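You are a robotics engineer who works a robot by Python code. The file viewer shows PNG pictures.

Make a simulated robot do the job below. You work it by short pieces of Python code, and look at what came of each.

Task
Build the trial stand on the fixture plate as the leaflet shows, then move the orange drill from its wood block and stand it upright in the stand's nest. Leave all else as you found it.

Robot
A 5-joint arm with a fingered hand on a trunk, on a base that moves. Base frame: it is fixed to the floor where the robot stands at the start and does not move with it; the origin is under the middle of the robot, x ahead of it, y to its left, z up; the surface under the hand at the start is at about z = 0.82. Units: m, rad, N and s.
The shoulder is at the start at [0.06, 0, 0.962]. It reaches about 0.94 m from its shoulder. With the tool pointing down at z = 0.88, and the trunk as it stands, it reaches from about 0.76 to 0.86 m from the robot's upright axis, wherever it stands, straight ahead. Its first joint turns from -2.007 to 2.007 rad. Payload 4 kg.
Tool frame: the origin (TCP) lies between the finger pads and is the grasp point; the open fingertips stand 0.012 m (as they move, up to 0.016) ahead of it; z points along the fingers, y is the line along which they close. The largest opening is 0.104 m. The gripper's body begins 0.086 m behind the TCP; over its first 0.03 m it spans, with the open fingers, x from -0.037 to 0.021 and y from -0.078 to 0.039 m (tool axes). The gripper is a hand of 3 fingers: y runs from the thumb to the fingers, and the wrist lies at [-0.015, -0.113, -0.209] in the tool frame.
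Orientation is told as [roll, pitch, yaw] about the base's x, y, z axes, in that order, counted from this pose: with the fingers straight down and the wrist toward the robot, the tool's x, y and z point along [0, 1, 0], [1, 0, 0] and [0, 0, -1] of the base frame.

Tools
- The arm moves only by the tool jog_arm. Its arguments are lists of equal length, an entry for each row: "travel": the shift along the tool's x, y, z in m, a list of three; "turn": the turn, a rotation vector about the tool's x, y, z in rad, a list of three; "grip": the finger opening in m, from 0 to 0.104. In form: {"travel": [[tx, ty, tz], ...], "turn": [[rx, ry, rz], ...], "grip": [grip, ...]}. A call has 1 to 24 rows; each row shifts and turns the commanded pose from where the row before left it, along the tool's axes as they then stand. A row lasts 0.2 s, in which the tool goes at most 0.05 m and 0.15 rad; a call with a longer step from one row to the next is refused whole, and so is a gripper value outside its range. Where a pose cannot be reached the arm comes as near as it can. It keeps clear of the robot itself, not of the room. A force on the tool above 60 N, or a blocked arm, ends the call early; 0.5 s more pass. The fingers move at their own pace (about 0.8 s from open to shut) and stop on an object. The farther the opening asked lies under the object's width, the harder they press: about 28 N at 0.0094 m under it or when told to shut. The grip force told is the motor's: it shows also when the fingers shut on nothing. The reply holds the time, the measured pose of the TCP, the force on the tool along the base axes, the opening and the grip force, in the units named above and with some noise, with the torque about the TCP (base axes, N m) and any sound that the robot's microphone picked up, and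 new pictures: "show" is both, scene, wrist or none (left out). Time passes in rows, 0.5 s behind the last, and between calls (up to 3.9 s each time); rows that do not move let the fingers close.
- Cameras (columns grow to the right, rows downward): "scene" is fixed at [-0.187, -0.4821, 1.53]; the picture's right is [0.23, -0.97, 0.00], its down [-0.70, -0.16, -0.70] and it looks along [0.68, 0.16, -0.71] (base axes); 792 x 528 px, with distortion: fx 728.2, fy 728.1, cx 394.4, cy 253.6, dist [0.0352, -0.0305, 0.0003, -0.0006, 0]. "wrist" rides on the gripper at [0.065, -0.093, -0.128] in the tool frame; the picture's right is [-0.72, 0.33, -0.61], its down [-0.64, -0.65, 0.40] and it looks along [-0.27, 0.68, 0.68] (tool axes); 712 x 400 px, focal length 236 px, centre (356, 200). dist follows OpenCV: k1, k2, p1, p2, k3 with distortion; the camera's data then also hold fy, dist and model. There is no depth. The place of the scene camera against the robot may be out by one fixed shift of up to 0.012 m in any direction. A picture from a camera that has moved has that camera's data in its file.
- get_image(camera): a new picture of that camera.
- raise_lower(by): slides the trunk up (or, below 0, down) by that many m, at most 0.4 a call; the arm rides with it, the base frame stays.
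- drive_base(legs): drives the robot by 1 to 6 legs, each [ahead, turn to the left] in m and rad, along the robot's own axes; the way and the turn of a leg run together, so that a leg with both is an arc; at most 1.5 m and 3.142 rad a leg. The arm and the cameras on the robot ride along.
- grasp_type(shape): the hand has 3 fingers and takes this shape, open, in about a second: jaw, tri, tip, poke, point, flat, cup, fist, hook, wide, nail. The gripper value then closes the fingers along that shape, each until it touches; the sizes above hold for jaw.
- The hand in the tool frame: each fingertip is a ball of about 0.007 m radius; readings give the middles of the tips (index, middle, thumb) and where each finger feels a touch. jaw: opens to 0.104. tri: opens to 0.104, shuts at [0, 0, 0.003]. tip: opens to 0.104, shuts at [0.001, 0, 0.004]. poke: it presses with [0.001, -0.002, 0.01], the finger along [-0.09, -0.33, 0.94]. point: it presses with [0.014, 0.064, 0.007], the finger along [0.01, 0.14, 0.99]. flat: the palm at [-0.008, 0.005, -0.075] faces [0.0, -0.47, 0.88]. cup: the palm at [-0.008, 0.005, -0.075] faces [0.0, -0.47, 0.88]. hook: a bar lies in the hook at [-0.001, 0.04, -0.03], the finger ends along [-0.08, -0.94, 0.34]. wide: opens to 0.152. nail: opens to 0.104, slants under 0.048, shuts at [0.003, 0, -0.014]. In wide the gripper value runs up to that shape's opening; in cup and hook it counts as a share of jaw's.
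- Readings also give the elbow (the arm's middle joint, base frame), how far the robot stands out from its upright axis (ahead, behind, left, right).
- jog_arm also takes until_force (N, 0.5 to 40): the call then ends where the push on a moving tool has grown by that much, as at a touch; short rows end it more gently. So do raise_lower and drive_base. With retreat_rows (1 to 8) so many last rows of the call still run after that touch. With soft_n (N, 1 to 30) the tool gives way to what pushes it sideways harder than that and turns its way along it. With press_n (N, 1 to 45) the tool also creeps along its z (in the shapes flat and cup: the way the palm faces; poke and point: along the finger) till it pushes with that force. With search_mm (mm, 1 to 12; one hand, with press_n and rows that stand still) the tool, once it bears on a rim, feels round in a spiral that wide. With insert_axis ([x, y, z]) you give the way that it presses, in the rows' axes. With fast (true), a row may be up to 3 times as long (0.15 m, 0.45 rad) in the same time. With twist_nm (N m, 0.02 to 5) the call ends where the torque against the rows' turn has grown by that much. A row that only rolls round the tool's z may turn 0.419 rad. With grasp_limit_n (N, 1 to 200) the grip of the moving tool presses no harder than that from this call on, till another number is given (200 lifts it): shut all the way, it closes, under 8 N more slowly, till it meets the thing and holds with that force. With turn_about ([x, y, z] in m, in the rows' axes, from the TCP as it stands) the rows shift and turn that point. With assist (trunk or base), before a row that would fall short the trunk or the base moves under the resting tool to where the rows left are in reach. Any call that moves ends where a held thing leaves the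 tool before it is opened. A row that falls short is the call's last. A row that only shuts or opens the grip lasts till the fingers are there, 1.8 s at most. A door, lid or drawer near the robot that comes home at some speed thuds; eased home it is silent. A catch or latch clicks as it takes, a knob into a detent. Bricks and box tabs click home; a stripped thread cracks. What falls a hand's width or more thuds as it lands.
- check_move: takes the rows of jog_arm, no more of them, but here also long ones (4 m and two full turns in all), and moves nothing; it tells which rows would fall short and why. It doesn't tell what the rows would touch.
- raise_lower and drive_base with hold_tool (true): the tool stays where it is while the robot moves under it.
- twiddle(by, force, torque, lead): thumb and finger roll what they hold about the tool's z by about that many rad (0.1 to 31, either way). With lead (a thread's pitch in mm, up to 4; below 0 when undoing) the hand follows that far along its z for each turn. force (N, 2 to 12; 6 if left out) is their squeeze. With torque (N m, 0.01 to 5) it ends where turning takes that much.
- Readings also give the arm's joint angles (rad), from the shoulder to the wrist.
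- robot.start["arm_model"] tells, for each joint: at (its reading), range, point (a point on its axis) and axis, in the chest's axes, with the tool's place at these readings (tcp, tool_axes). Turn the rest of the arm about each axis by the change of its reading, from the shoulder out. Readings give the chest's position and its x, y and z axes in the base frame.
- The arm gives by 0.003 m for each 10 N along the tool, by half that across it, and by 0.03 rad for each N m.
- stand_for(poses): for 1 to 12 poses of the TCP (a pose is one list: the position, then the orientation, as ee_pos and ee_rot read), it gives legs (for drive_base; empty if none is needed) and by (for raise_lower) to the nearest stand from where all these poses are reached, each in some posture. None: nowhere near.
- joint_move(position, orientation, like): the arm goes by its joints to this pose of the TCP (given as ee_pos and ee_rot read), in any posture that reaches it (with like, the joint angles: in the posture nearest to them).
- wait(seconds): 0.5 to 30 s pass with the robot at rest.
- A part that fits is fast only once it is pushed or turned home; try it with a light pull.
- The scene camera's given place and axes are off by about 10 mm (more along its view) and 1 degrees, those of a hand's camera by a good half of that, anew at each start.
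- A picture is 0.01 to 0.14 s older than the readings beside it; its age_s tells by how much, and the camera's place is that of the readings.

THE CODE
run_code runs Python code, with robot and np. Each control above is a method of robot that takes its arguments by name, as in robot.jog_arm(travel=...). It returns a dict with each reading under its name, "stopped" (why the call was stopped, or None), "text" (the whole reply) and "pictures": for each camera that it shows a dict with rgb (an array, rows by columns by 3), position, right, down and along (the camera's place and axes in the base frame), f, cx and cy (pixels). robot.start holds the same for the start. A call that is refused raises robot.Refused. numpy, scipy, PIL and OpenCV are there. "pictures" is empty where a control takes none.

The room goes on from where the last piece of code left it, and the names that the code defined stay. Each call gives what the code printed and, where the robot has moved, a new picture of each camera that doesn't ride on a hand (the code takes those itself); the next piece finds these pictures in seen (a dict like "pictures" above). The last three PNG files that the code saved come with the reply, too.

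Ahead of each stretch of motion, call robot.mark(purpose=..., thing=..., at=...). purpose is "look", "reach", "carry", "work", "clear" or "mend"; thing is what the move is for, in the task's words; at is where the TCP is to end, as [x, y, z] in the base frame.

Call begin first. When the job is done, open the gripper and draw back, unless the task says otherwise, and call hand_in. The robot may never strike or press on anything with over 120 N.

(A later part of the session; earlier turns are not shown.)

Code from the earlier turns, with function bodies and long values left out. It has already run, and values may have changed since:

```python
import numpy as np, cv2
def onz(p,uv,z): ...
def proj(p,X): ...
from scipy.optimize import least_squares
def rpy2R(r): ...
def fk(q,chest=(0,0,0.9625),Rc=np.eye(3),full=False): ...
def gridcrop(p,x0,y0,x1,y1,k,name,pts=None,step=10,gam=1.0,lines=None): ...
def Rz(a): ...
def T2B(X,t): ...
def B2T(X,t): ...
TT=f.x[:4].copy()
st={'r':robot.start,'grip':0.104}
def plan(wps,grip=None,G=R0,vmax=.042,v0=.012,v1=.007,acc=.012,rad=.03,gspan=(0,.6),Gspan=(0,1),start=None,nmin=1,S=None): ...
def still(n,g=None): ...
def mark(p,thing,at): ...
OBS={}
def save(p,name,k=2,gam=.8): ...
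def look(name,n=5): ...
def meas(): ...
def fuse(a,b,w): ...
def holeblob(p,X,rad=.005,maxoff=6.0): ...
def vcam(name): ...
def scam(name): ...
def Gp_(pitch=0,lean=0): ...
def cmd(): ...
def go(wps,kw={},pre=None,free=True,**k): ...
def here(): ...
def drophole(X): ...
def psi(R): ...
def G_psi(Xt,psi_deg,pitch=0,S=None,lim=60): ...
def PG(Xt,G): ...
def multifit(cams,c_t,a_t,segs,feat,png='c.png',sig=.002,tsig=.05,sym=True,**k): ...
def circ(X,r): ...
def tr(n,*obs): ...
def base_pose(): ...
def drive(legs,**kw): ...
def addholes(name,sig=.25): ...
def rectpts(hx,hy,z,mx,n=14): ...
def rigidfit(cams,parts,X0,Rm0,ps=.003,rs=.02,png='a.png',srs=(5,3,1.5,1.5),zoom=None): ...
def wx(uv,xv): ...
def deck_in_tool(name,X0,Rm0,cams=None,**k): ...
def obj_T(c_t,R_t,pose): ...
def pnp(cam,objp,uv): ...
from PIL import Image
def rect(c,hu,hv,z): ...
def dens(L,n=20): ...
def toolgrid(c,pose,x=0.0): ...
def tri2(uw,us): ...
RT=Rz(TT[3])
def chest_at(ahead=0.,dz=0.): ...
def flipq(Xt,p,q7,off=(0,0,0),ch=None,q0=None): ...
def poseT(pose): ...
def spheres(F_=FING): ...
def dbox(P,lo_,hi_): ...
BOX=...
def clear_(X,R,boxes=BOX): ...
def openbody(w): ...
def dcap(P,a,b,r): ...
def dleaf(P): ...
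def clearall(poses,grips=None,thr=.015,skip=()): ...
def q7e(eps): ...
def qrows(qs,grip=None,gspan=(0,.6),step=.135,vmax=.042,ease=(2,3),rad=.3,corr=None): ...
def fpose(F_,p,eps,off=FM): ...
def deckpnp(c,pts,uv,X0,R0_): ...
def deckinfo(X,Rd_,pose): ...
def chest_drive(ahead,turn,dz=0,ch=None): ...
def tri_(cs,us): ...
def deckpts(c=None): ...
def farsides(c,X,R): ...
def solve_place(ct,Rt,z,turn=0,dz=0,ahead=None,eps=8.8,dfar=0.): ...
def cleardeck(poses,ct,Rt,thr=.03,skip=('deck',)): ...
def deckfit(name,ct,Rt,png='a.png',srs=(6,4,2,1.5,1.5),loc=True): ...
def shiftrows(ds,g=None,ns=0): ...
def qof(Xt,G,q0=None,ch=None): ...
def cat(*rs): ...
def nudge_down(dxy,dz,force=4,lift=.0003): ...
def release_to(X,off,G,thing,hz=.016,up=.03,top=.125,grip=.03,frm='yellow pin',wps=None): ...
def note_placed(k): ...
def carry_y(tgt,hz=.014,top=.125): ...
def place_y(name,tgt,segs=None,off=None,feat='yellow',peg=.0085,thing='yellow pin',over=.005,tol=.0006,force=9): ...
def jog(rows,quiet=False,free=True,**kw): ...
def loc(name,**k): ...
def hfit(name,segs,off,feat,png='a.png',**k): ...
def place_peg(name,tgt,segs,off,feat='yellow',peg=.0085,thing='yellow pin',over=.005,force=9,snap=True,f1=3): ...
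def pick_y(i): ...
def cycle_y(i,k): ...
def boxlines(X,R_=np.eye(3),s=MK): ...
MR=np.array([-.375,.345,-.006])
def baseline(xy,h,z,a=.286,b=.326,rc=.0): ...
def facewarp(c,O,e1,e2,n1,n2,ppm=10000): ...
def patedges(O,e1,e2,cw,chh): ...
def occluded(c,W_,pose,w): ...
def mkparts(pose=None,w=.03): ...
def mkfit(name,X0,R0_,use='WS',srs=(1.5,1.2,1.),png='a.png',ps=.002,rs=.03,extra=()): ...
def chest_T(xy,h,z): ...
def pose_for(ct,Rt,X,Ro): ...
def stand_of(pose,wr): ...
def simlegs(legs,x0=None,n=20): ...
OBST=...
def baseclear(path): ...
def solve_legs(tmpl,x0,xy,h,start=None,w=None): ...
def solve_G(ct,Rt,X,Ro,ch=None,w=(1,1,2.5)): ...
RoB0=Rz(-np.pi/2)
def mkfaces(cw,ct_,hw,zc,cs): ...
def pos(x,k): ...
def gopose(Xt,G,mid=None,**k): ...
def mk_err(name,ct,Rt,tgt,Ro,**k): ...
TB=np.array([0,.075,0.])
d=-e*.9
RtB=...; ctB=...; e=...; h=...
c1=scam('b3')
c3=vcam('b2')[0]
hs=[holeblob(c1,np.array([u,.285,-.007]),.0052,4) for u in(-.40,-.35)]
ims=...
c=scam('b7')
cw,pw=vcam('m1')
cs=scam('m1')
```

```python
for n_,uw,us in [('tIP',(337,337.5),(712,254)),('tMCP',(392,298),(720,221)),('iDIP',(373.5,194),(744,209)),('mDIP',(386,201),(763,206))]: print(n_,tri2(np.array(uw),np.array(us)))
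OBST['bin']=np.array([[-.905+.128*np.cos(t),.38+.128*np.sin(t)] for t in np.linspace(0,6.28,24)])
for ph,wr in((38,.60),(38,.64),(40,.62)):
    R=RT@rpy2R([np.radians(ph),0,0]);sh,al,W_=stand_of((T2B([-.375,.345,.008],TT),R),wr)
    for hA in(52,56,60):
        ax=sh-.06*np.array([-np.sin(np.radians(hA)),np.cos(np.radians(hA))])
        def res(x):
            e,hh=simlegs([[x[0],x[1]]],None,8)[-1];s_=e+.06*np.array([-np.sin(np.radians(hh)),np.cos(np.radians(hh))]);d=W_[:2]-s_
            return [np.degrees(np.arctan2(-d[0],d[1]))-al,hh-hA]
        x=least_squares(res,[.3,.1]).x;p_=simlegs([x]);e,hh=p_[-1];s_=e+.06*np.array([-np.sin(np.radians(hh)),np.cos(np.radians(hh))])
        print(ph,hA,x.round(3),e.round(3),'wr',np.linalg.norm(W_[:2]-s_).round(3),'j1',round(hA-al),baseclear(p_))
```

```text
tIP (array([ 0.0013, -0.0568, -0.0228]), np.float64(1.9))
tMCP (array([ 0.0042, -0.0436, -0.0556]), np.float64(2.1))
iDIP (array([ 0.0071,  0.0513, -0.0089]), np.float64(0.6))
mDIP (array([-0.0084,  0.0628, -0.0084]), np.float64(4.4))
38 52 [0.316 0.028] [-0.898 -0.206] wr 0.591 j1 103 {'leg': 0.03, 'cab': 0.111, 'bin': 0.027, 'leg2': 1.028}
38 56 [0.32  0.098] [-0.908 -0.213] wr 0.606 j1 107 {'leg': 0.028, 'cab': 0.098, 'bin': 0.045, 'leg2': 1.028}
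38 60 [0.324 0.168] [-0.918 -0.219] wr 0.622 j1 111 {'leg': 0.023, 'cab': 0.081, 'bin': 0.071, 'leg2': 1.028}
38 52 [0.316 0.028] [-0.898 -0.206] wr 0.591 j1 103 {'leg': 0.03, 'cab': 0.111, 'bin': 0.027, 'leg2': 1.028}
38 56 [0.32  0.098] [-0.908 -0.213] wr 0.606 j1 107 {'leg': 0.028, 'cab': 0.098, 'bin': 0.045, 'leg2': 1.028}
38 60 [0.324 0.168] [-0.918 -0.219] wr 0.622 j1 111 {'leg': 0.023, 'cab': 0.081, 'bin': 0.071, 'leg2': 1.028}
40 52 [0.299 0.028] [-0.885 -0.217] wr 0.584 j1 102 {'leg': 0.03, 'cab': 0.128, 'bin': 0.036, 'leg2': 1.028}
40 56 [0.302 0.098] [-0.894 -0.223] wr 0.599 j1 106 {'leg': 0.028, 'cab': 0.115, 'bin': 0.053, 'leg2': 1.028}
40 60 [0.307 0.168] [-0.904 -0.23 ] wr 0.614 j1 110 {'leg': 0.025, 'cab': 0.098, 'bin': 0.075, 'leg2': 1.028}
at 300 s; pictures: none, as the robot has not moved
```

```python
BOX['mB']=([-.014,.037,0],[.014,.113,.024]);BOX['mR']=([-.413,.331,-.007],[-.337,.359,.017]);BOX['mrack']=([-.43,.258,-.03],[-.32,.372,-.007])
for v in(.05,.1): drophole([0,v,0])
GA=Gp_(0,np.radians(38))
mark('clear','marker block',[-.16,0,.12])
r=jog(cat(shiftrows([[0,0,.003],[0,0,.006]]),still(1,.042)),free=True);st['cmd']=(fuse(cmd(),meas(),.2)[0],cmd()[1]);a=here()
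rows,poses=plan([a+[0,-.008,.05],[-.08,.02,.11],[-.17,-.005,.12]],G=GA,grip=.092,start=cmd(),rad=.03,gspan=(.2,.9),Gspan=(.15,1))
print(clearall(poses,rows['grip'],.02))
r=jog(rows);q=np.array(r['joint angles']);legs=[[.321,.115]]
print(clearall([fk(q,*chest_T(xy,h,.27)) for xy,h in simlegs(legs)],[.092]*20,.06),baseclear(simlegs(legs)))
look('b8',3);Xb,Rb=mkfit('b8',np.array([0,.075,.0015]),RoB0,use='S',ps=.0004,rs=.01)
```

```text
t 301.8 stop None T [0.0009 0.0721 0.0164] tilt [0.547 0.032] F [1.0, 1.4, 2.2] w 0.0444 0.1
    touch: [-, [-0.0118, 0.0297, 0.0118], -]
    meas-plan [ 0.3 -0.1  0.3] [-0.001 -0.003 -0.001]
{'i-plate': (19.8, 0), 'i-mB': (8.4, 0), 'm-plate': (10.8, 0), 'm-mB': (6.5, 0), 't-plate': (17.0, 0), 't-mB': (5.0, 0)}
t 304.2 stop None T [-0.1698 -0.0056  0.1188] tilt [ 0.661 -0.   ] F [-0.1, -0.6, -0.4] w 0.0933 0.0
    meas-plan [ 0.3 -0.7 -1.4] [0.001 0.003 0.001]
{} {'leg': 0.027, 'cab': 0.094, 'bin': 0.051, 'leg2': 1.028}
rigid [0.0002 0.0751 0.0016] rot [ 0.0124 -0.0148 -1.5817] inl 285 / 286 sd [0.0002 0.0002 0.0003 0.0039 0.0064 0.0026]
at 304 s; pictures: scene, a.png
```

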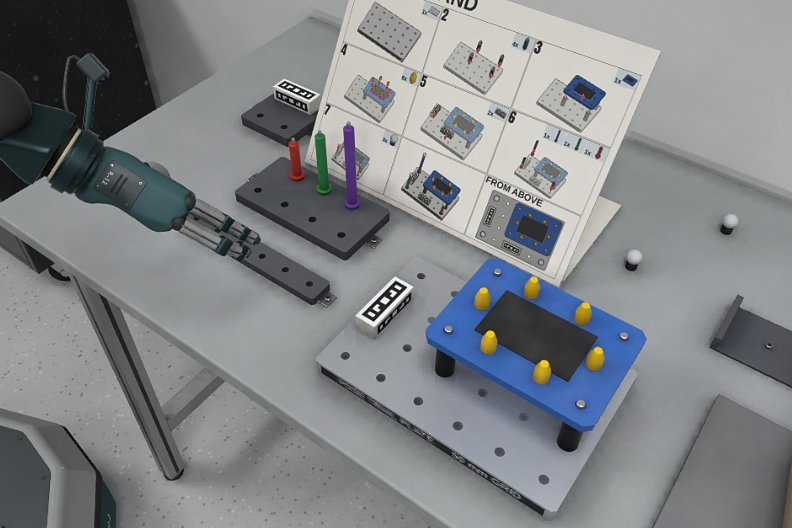

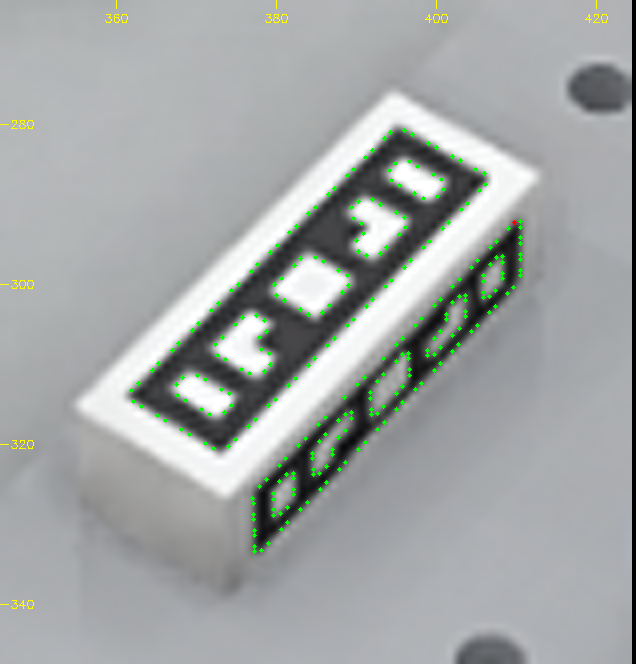

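```python
MR0=np.array([-.375,.345,-.007]);mark('reach','marker block',MR0+[0,0,.018])
r=drive(legs)
RoA=np.eye(3)
GA,ph=G_psi(MR0+[0,0,.018],-90);print(ph)
gA=MR0+[0,.0022,.018];hA=gA+[0,-.008,.036]
rows,poses=plan([hA+[-.02,-.03,.03],hA],G=GA,grip=.092,start=cmd(),rad=.03,v1=.006);print(clearall(poses,rows['grip'],.03),clearall([PG(gA,GA)],[.092],.03))
r=jog(rows);print(r['fingertips'],r['joint angles'])
look('a0',3);XA,RA=mkfit('a0',MR,np.eye(3),use='W',srs=(3,2,1.2),rs=.01);save(vcam('a0')[0],'b.png')
```

```text
t 306.4 stop None T [-0.483   0.2415  0.1193] tilt [0.662 0.   ] F [-0.6, 0.0, -0.5] w 0.0933 0.0
base (array([-0.9142, -0.2111]), np.float64(57.17485247647618)) shoulder [-0.9647 -0.1786  0.2722]
37.45693003666057
{'m-mR': (19.0, 7), 't-mR': (23.4, 7), 'i-mR': (28.1, 7)} {'i-table': (28.0, 0), 'i-mrack': (13.0, 0), 'i-mR': (7.1, 0), 'm-table': (17.5, 0), 'm-mrack': (2.5, 0), 'm-mR': (7.7, 0), 't-table': (22.6, 0), 't-mrack': (7.6, 0), 't-mR': (7.0, 0)}
t 308.5 stop None T [-0.3756  0.3384  0.0462] tilt [0.653 0.003] F [0.3, -0.4, -0.2] w 0.0933 0.1
    meas-plan [-0.7 -0.9 -1. ] [ 0.004 -0.    -0.001]
[[0.009, 0.054, 0.0037], [-0.0091, 0.0521, 0.0048], [0.001, -0.0538, 0.0036]] [1.895, 1.061, 0.0, 1.218, 0.0, -0.017, 0.908]
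rigid [-0.3738  0.3457 -0.005 ] rot [-0.0027 -0.0052  0.0104] inl 133 / 136 sd [0.0005 0.0003 0.0007 0.0101 0.008  0.0028]
at 308 s; pictures: scene, a.png, b.png
```

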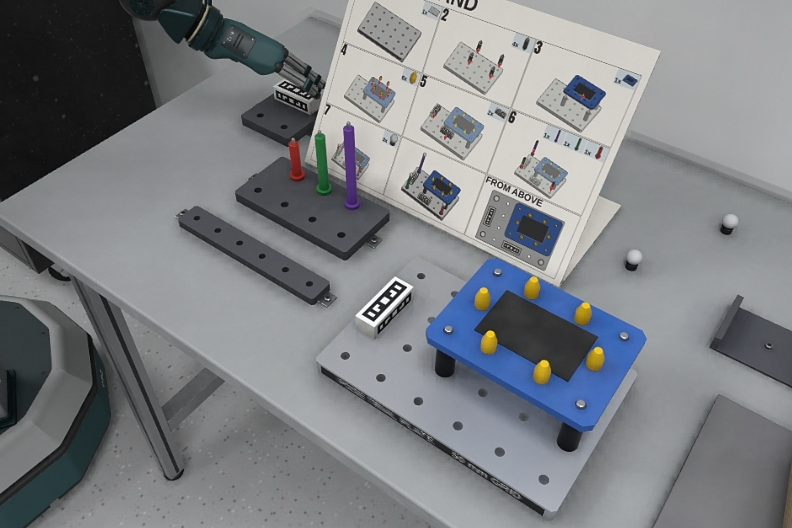

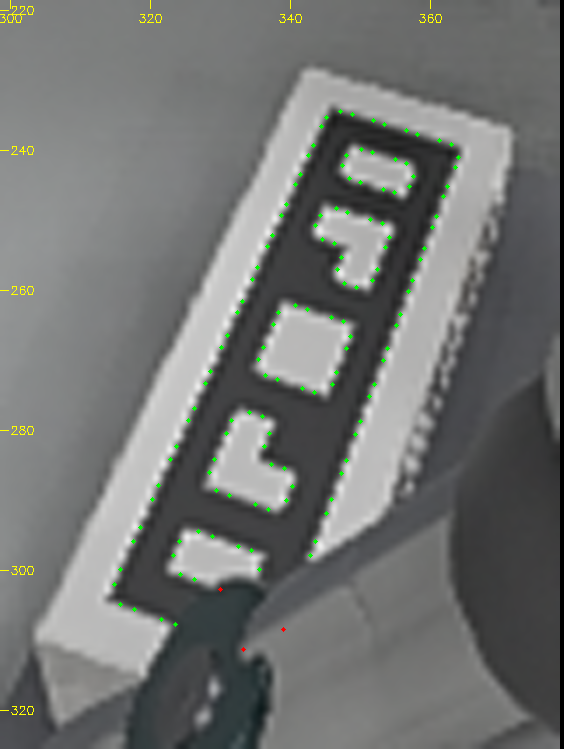

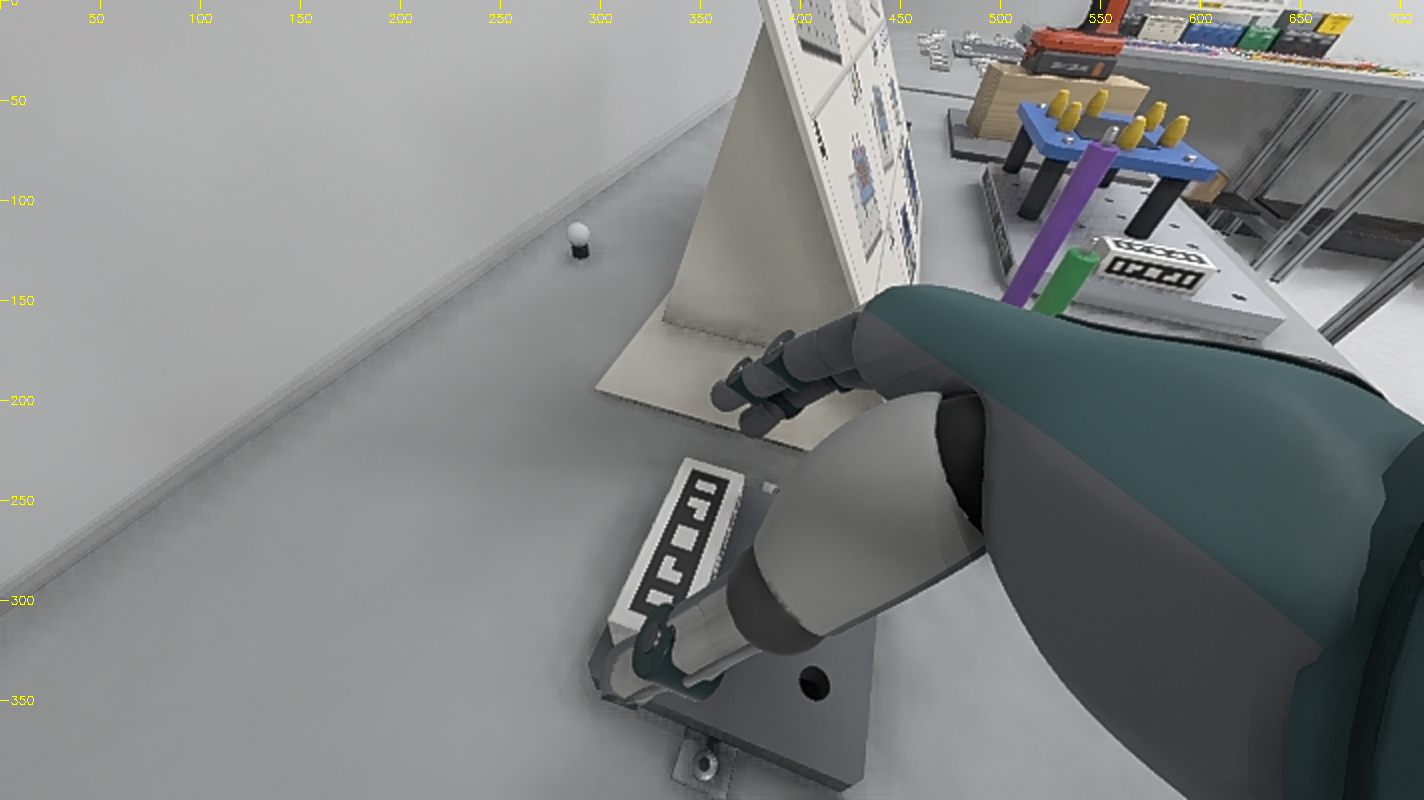

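```python
look('a0b',8);c=vcam('a0b')[0];print(c['position'])
gridcrop(c,270,100,310,140,20,'a.png',step=5)
gridcrop(c,280,0,480,240,5,'b.png',step=20)
print('socket base',onz(c,np.array([290.3,127]),-.022),'ball',onz(c,np.array([289,117]),.0006))
print('base plate corner',onz(c,np.array([[298,193.5],[404,226],[335,146],[331,160]]),-.021))
print('back rail',onz(c,np.array([[0,308],[200,167],[366,55]]),-.022))
print('rack hole',onz(c,np.array([407,341.5]),-.007))
```

```text
[-0.464   0.3148  0.1851]
socket base [-0.1263  0.5391 -0.022 ] ball [-0.1335  0.5342  0.0006]
base plate corner [[-0.2758  0.4423 -0.021 ]
 [-0.2784  0.3059 -0.021 ]
 [-0.1532  0.4425 -0.021 ]
 [-0.1919  0.433  -0.021 ]]
back rail [[-0.4798  0.5911 -0.022 ]
 [-0.2784  0.5908 -0.022 ]
 [ 0.433   0.5686 -0.022 ]]
rack hole [-0.3992  0.2846 -0.007 ]
at 308 s; pictures: a.png, b.png
```

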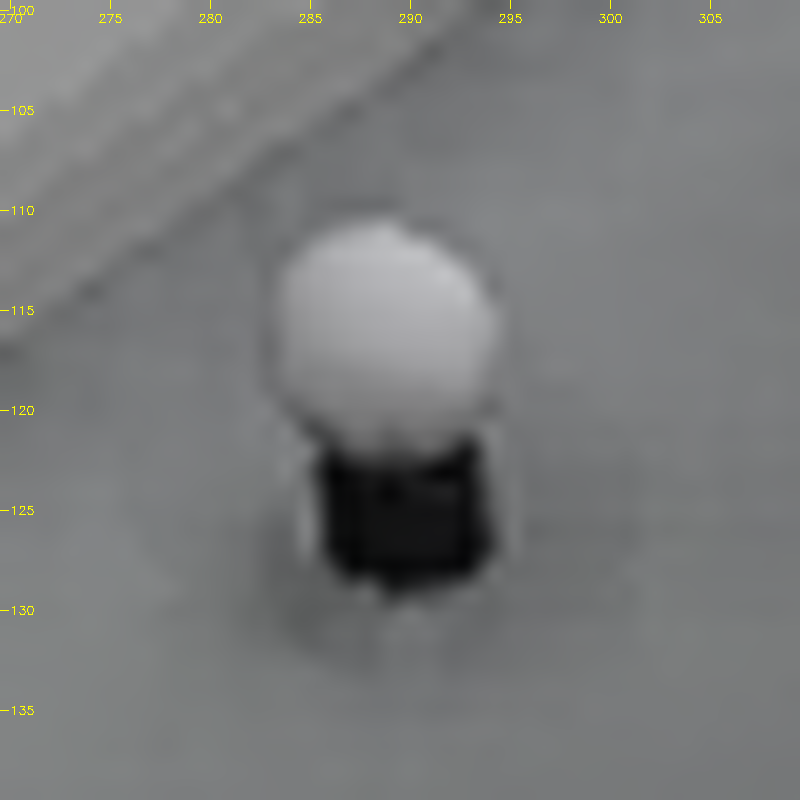

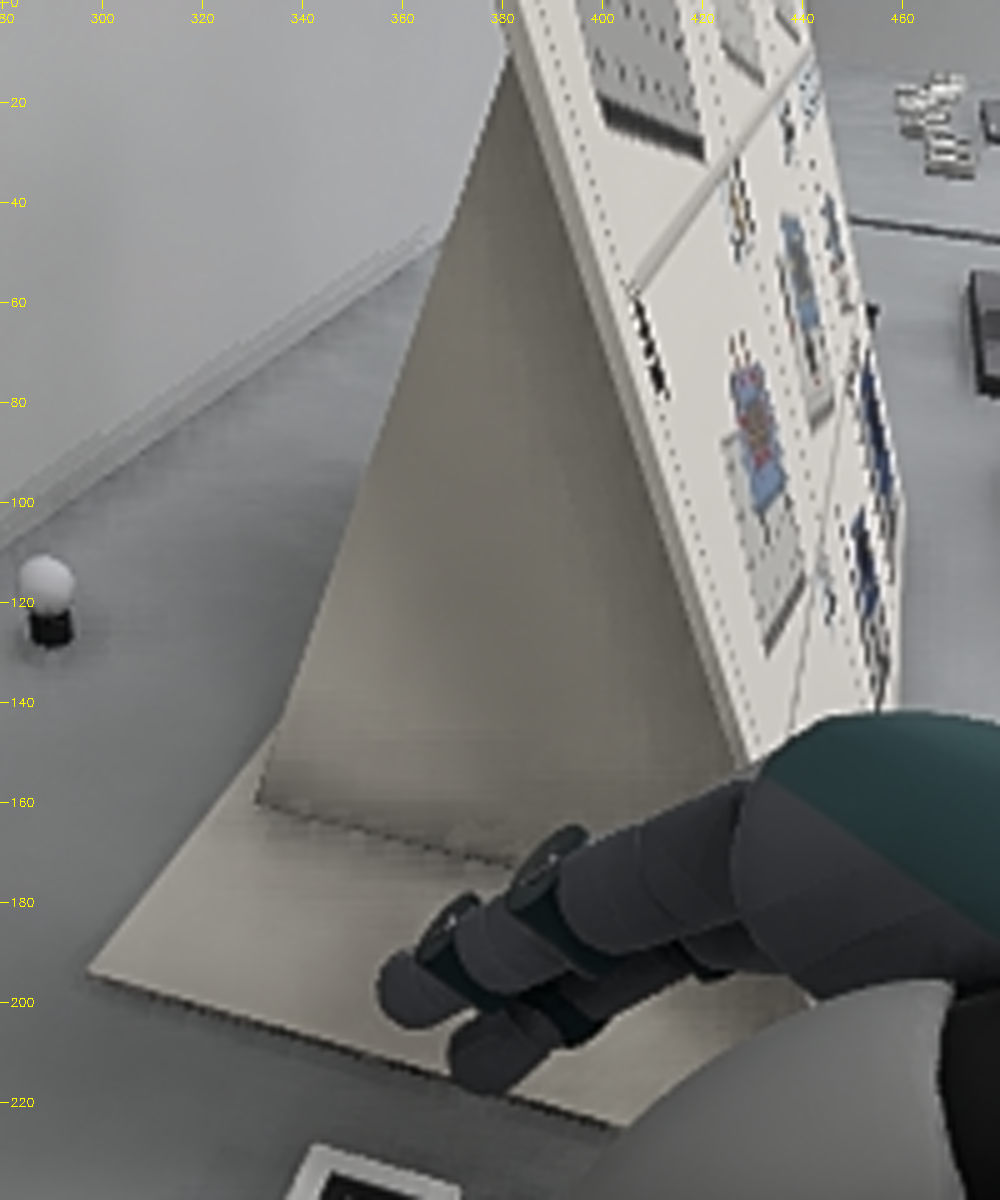

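```python
ims=[]
for nm in('b3','b4','a0b'):
    c=scam(nm);xy=OBS[nm]['r']['robot x, y, heading']
    L=[proj(c,baseline(xy[:2],xy[2],z,rc=.01)) for z in(.06,.2)]
    L=[l[(l[:,0]>-100)&(l[:,0]<400)&(l[:,1]>200)&(l[:,1]<700)] for l in L]
    ims.append(gridcrop(c,0,280,150,528,4,None,gam=.6,step=20,lines=L));print(xy)
Image.fromarray(np.hstack(ims)).save('a.png')
gridcrop(vcam('b3')[0],200,230,440,400,5,'b.png',gam=.7,step=20)
```

```text
[0.0175, 0.3662, 0.796]
[0.1557, 0.4495, 0.486]
[0.4371, 0.6219, 0.595]
at 308 s; pictures: a.png, b.png
```

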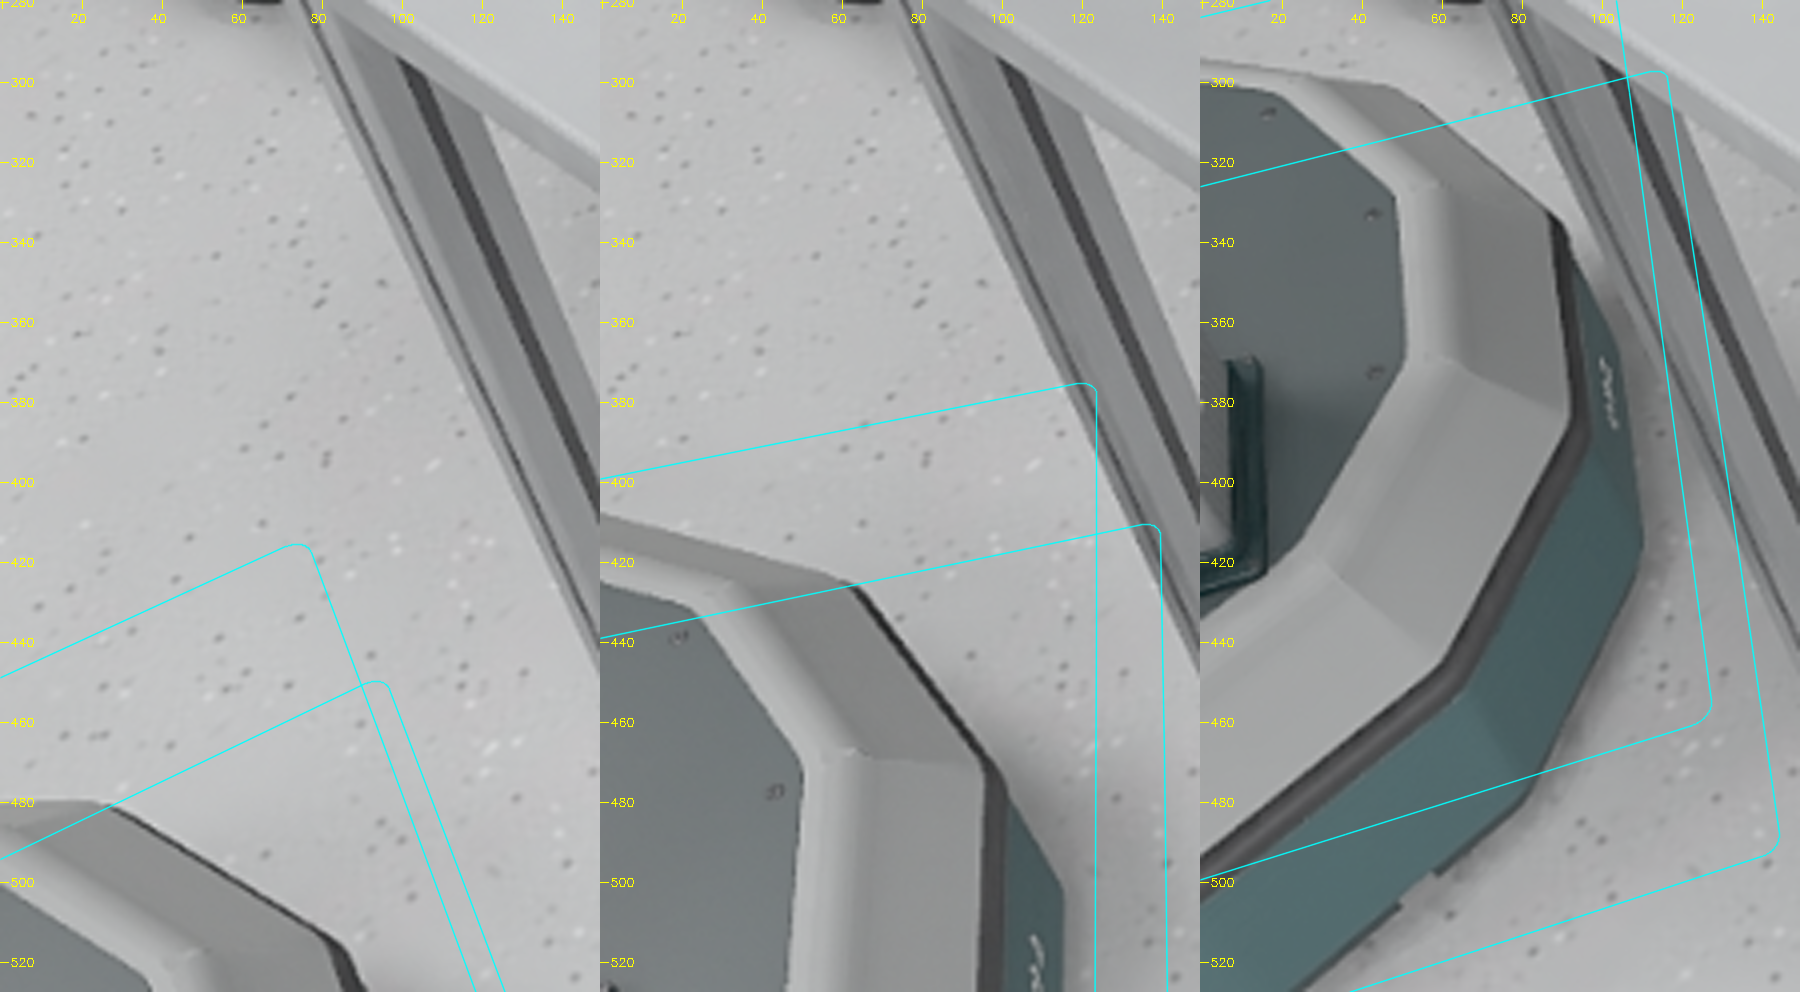

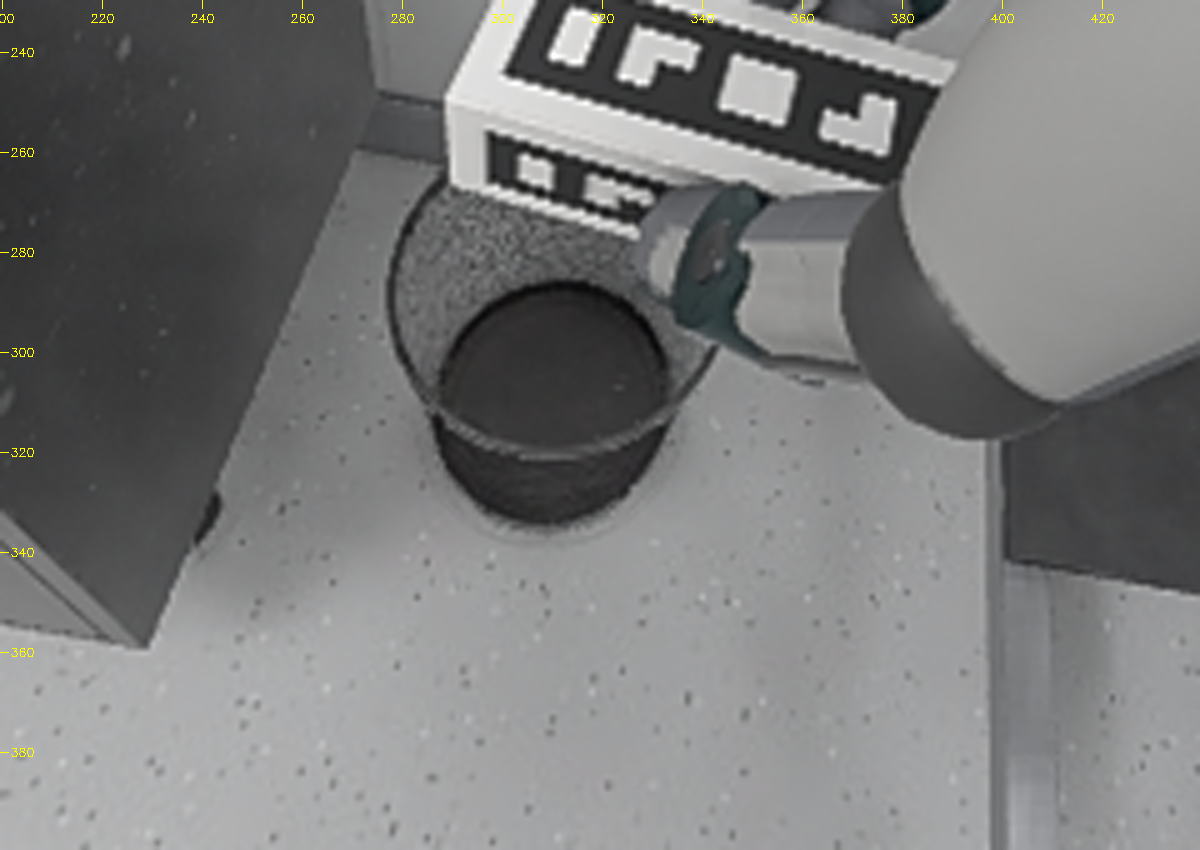

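```python
def rob2T(nm,p):
    x,y,h=OBS[nm]['r']['robot x, y, heading'];return B2T(np.array([x,y,0])+Rz(h)@np.array(p),TT)
def vert(obs,z=None):
    def res(p): return np.concatenate([proj(scam(nm),rob2T(nm,p if z is None else [p[0],p[1],z]))-np.array(uv) for nm,uv in obs])
    f=least_squares(res,[.1,-.3,.2]);return f.x.round(3),np.abs(f.fun).max().round(1)
print(vert([('a0b',(89,334)),('b4',(99,472)),('b3',(85,515))]));print(vert([('a0b',(49,301)),('b4',(63.5,425)),('b3',(27,480))]))
for uv in((97,387),(66,453),(0,502),(0,294)): print([vert([('a0b',uv)],z)[0][:2] for z in(.22,.25,.28)])
for uv in((104,366),(110.5,415),(81,479)): print('skirt',[vert([('a0b',uv)],z)[0][:2] for z in(.03,.06,.1)])
c=vcam('b3')[0]
def circfit(uvs,z):
    P=onz(c,np.array(uvs,float),z)[:,:2];f=least_squares(lambda x:np.linalg.norm(P-x[:2],axis=1)-x[2],[-.9,.38,.12]);return f.x.round(3)
print('bottom',circfit([(309,334.5),(292,325.5),(326,327.5),(300,332.5),(287.5,306),(333,303),(313,286)],-.835))
for z in(-.6,-.56,-.52): print('rim',z,circfit([(277.5,289),(281,274),(288,264.5),(282,305),(295,318),(308,321),(324,318),(337,308),(343,299)],z))
print('crossbar',[onz(c,np.array([[400.5,345],[410.5,345],[401,398],[412,398]]),z).round(3) for z in(-.65,)],'table edge',onz(c,np.array([[397,330],[398,398]]),-.022))
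```

```text
(array([ 0.073, -0.278,  0.185]), np.float64(1.1))
(array([ 0.195, -0.206,  0.194]), np.float64(2.4))
[array([-0.109, -0.289]), array([-0.133, -0.295]), array([-0.156, -0.301])]
[array([-0.244, -0.22 ]), array([-0.264, -0.228]), array([-0.284, -0.236])]
[array([-0.304, -0.102]), array([-0.323, -0.113]), array([-0.342, -0.123])]
[array([ 0.231, -0.104]), array([ 0.199, -0.114]), array([ 0.168, -0.125])]
skirt [array([ 0.096, -0.271]), array([ 0.072, -0.276]), array([ 0.039, -0.284])]
skirt [array([-0.05 , -0.272]), array([-0.072, -0.277]), array([-0.1  , -0.285])]
skirt [array([-0.19 , -0.197]), array([-0.209, -0.204]), array([-0.234, -0.214])]
bottom [-0.905  0.382  0.108]
rim -0.6 [-0.909  0.393  0.135]
rim -0.56 [-0.906  0.376  0.129]
rim -0.52 [-0.903  0.358  0.123]
crossbar [array([[-0.535,  0.247, -0.65 ],
       [-0.495,  0.253, -0.65 ],
       [-0.536,  0.092, -0.65 ],
       [-0.498,  0.097, -0.65 ]])] table edge [[-0.7372  0.097  -0.022 ]
 [-0.7369  0.0226 -0.022 ]]
at 308 s; pictures: none, as the robot has not moved
```

```python
st['est']=None
XA,RA=mkfit('a0b',XA,np.eye(3),use='W',srs=(1.5,1.2),rs=.005)
gA=XA+[0,-.002,.0163];print(gA);mark('reach','marker block',gA)
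rows,poses=plan([gA+[0,-.002,.016],gA],G=GA,grip=.092,start=cmd(),rad=.006,vmax=.012,v0=.008,v1=.004,acc=.006)
r=jog(cat(rows,still(2,.06)),grasp_limit_n=13);print(r['fingertips'],r['ft_torque'])
look('a1',3);X1,R1=mkfit('a1',XA,RA,use='W',srs=(2.5,1.5,1.2))
```

```text
rigid [-0.374   0.3457 -0.0048] rot [-0.0008 -0.0026  0.0106] inl 133 / 136 sd [0.0004 0.0002 0.0005 0.0051 0.0057 0.0025]
[-0.374   0.3437  0.0115]
t 311.0 stop None T [-0.374   0.3448  0.0107] tilt [ 0.655 -0.001] F [-0.4, -0.5, 0.6] w 0.0727 13.6
    mean force: [-0.09, 0.06, -0.26]
    touch: [[0.0075, 0.038, 0.0045], [-0.0089, 0.0383, 0.0031], [0.0001, -0.0379, 0.0036]]
    meas-plan [ 0.   1.3 -0.9] [-0.002 -0.001  0.001]
[[0.008, 0.0431, 0.0038], [-0.009, 0.043, 0.0042], [0.0006, -0.0433, 0.0027]] [-0.03, 0.0, -0.01]
rigid [-0.3736  0.3454 -0.0058] rot [-0.0062 -0.0069  0.0025] inl 144 / 144 sd [0.0005 0.0004 0.0005 0.0159 0.0066 0.0021]
at 311 s; pictures: scene, a.png
```

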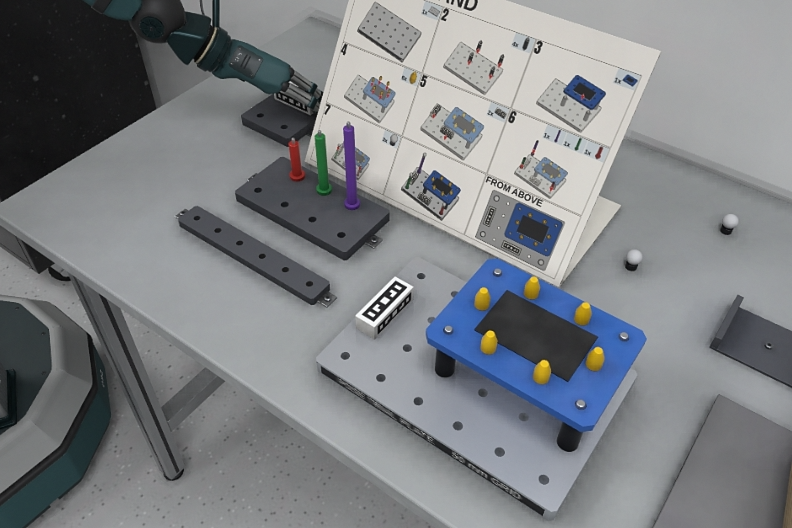

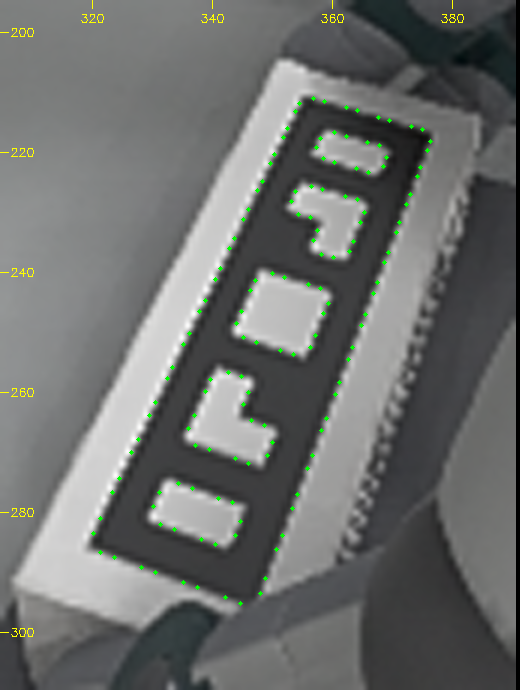

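```python
P,R=vcam('a1')[1];ctA,RtA=R.T@(T2B(X1,TT)-P),R.T@RT@R1;del BOX['mR']
TA=np.array([.125,0,0.]);mark('carry','marker block',TA+[0,0,.05])
r=jog(shiftrows([[0,0,.002],[0,0,.006],[0,0,.011],[0,0,.017]]),free=False,until_force=9);assert not r['stopped']
st['cmd']=(fuse(cmd(),meas(),.3)[0],cmd()[1]);a=here()
r=go([a+[0,0,.04],[-.50,.20,.19]],G=GA,rad=.04,v0=.02);print(r['fingertips'],r['joint angles'])
look('a2',3);Xg,Rg=obj_T(ctA,RtA,vcam('a2')[1]);X2,R2=mkfit('a2',Xg,Rg,use='W',srs=(2.5,1.5,1.2));P,R=vcam('a2')[1];ctA,RtA=R.T@(T2B(X2,TT)-P),R.T@RT@R2
shA,alA,WA=stand_of(pose_for(ctA,RtA,TA,RoA),.44);print(shA,alA,WA)
def baseclear(path):
    o={}
    for xy,h in path:
        h=np.radians(h);f=np.array([-np.sin(h),np.cos(h)]);l=np.array([-np.cos(h),-np.sin(h)])
        for k,p in OBST.items():
            d=min(np.hypot(np.maximum(np.abs((p-xy)@f)-.1,0),np.maximum(np.abs((p-xy)@l)-.326,0)).min(),np.linalg.norm(p-xy,axis=1).min()-.288);o[k]=round(float(min(o.get(k,9),d)),3)
    return o
def axis_of(sh,h): return np.array(sh)-.06*np.array([-np.sin(np.radians(h)),np.cos(np.radians(h))])
hA_=alA+107;legs=solve_legs(lambda x:[[x[0],0],[x[1],x[2]],[x[3],x[4]]],np.array([-.28,-.2,.7,-.22,-.7]),axis_of(shA,hA_),hA_);path=simlegs(legs);print(np.round(legs,3),baseclear(path))
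q=np.array(r['joint angles']);ps=[fk(q,*chest_T(xy,h,.271)) for xy,h in path];print(clearall(ps,[.076]*len(ps),.07));print(np.array([B2T(p[0],TT) for p in ps[::6]+ps[-1:]]).round(2))
```

```text
t 312.5 stop None T [-0.374   0.3436  0.0276] tilt [ 0.655 -0.002] F [0.5, -0.2, -0.6] w 0.0718 13.2
    touch: [[0.0087, 0.0379, 0.004], [-0.0092, 0.0381, 0.0046], [0.0004, -0.0387, 0.003]]
    meas-plan [-0.1 -1.1 -0.2] [-0.002 -0.     0.   ]
t 315.1 stop None T [-0.5007  0.2011  0.1897] tilt [ 0.655 -0.001] F [1.2, 0.4, -0.4] w 0.0718 13.2
    touch: [[0.009, 0.0376, 0.0042], [-0.0093, 0.0381, 0.0043], [-0.0015, -0.0381, 0.0035]]
    meas-plan [-0.9  1.3 -0.3] [-0.002 -0.     0.003]
[[0.008, 0.0431, 0.0038], [-0.009, 0.043, 0.0042], [-0.0008, -0.0431, 0.0025]] [1.944, 0.351, 0.0, 2.033, 0.0, -0.127, 0.904]
rigid [-0.5005  0.2016  0.1732] rot [-0.0085 -0.0075 -0.0481] inl 144 / 144 sd [0.0005 0.0004 0.0005 0.0157 0.007  0.0021]
[-0.33   -0.4178] -50.940371379791024 [ 0.0117 -0.1405  0.1729]
[[-0.266  0.   ]
 [-0.205  0.696]
 [-0.225 -0.716]] {'leg': 0.025, 'cab': 0.133, 'bin': 0.16, 'leg2': 0.792}
{'i-purple': (65.1, 47), 'm-purple': (61.4, 46)}
[[-0.49  0.19  0.19]
 [-0.42  0.15  0.19]
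 [-0.36  0.11  0.19]
 [-0.29  0.06  0.19]
 [-0.31  0.1   0.19]
 [-0.36  0.14  0.19]
 [-0.41  0.17  0.19]
 [-0.35  0.17  0.19]
 [-0.16  0.13  0.19]
 [ 0.01  0.05  0.19]
 [ 0.14 -0.05  0.19]]
at 315 s; pictures: scene, a.png
```

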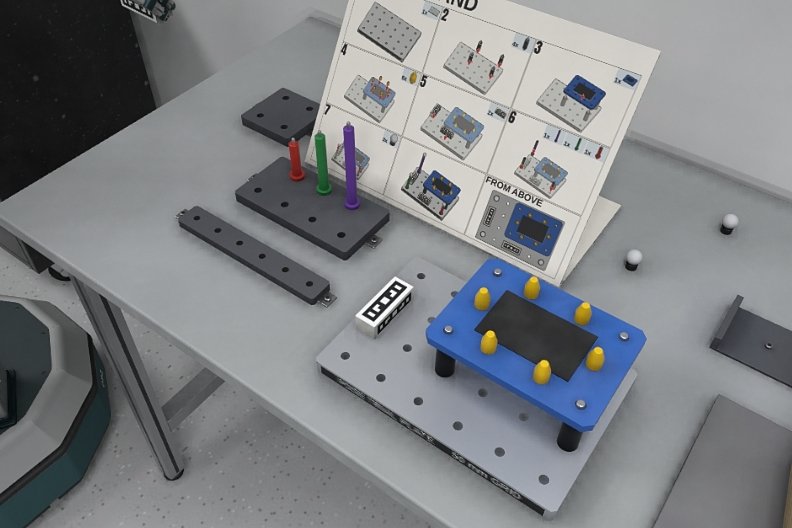

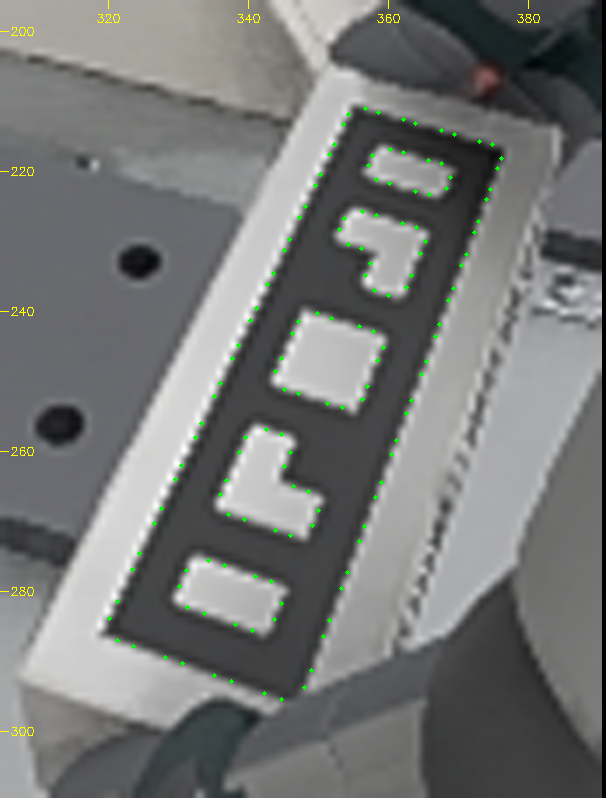

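```python
legs=solve_legs(lambda x:[[-.285,0],[x[0],x[1]],[x[2],x[3]]],np.array([-.2,.72,-.21,-.74]),axis_of(shA,hA_),hA_);path=simlegs(legs);print(np.round(legs,3),baseclear(path))
r=drive(legs);assert not r['stopped'];print(r['fingertips'])
hv,GAp,e=solve_G(ctA,RtA,TA+[0,0,.0235],RoA,w=(1,1.5,3));print(hv,e)
rows,poses=plan([hv+[0,-.025,.07],hv+[0,-.004,.015],hv],G=GAp,start=cmd(),rad=.02,v1=.004,vmax=.03);print(clearall(poses,rows['grip'],.03))
r=jog(rows)
ctA,RtA,e,h=mk_err('a3',ctA,RtA,TA,RoA,png='b.png')
```

```text
[[-0.285  0.   ]
 [-0.202  0.727]
 [-0.211 -0.747]] {'leg': 0.025, 'cab': 0.134, 'bin': 0.161, 'leg2': 0.792}
t 321.1 stop None T [ 0.1291 -0.0419  0.1897] tilt [ 0.654 -0.   ] F [-0.9, -0.7, -0.4] w 0.0712 12.7
    touch: [[0.0091, 0.0379, 0.0048], [-0.0089, 0.038, 0.0042], [-0.0013, -0.0381, 0.0031]]
base (array([-0.2902, -0.4486]), np.float64(56.415242230846935)) shoulder [-0.3401 -0.4154  0.2718]
[[0.009, 0.042, 0.0044], [-0.009, 0.043, 0.0042], [-0.0008, -0.0431, 0.0025]]
[ 0.1249 -0.0004  0.04  ] [-0.7381 -0.256  -0.1196]
{'i-deck': (19.4, 6), 't-deck': (25.8, 5), 'm-plate': (24.4, 7), 't-plate': (29.7, 7)}
t 323.9 stop None T [ 0.1243 -0.0017  0.04  ] tilt [0.65  0.003] F [0.2, -0.3, -1.1] w 0.0705 13.0
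    touch: [[0.0073, 0.0378, 0.004], [-0.0093, 0.0376, 0.0034], [-0.001, -0.0377, 0.0028]]
    meas-plan [-0.6 -1.5 -0. ] [ 0.    -0.    -0.003]
locate a3 dT mm [ 0.  -0.7  0.9] rot [ 0.     -0.0005 -0.0019] edges 197 / 216 holes 3 0.09 TCP [ 0.1244 -0.0024  0.0409]
rigid [ 0.1245 -0.0016  0.0241] rot [0.0217 0.0012 0.0027] inl 142 / 142 sd [0.0005 0.0005 0.0005 0.0202 0.0068 0.0021]
peg err mm [[-0.5, -1.4], [-0.5, -1.3]] base z [24.1 24.1] deg [1.2 0.1 0.2]
at 324 s; pictures: scene, b.png, a.png
```

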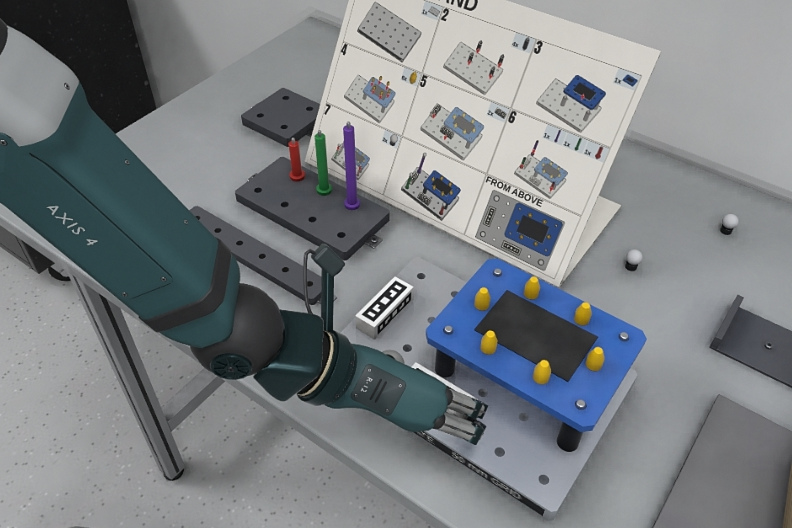

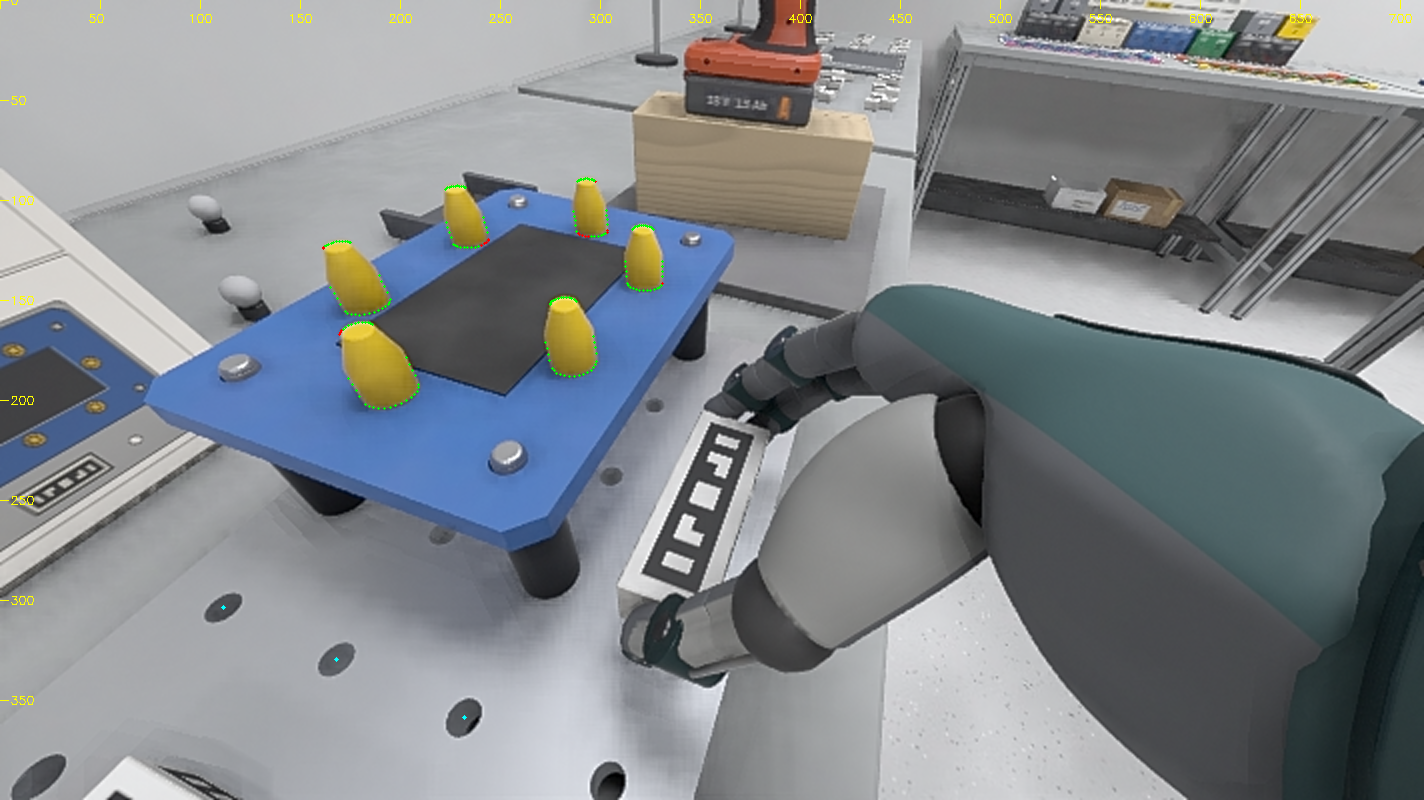

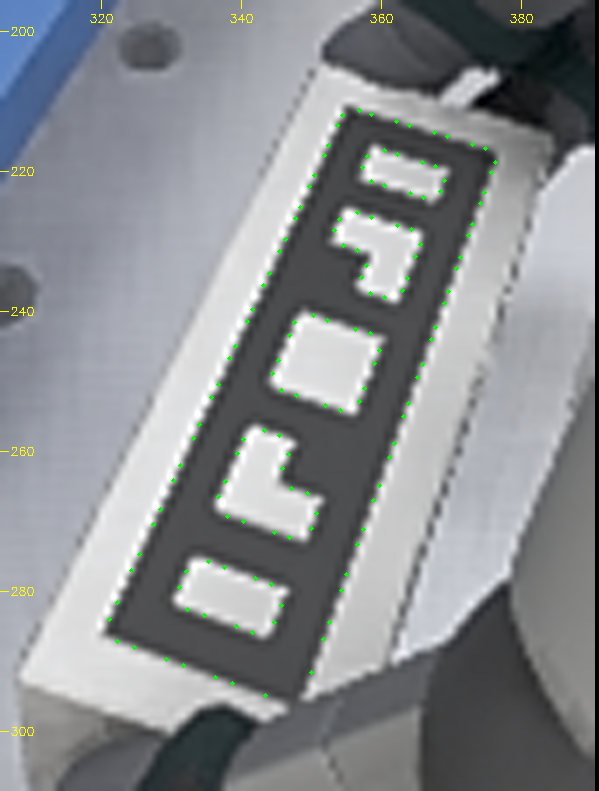

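```python
MKB=np.array([.076,.028,.024]);ims=[]
for nm in('a1','a2','a3'):
    c=vcam(nm)[0];X,R_=obj_T(ctA,RtA,vcam(nm)[1])
    ims.append(gridcrop(c,295,195,395,320,6,None,lines=[proj(c,l) for l in boxlines(X-R_@[0,0,.0015],R_,MKB)] if nm=='a3' else None))
ims.append(gridcrop(c,295,195,395,320,6,None))
Image.fromarray(np.hstack(ims)).save('a.png')
c=scam('a3');X,R_=obj_T(ctA,RtA,vcam('a3')[1])
Image.fromarray(np.hstack([gridcrop(c,390,350,500,450,8,None,lines=l) for l in(None,[proj(c,l) for l in boxlines(X-R_@[0,0,.0015],R_,MKB)])])).save('b.png')
```

```text
at 324 s; pictures: b.png
```

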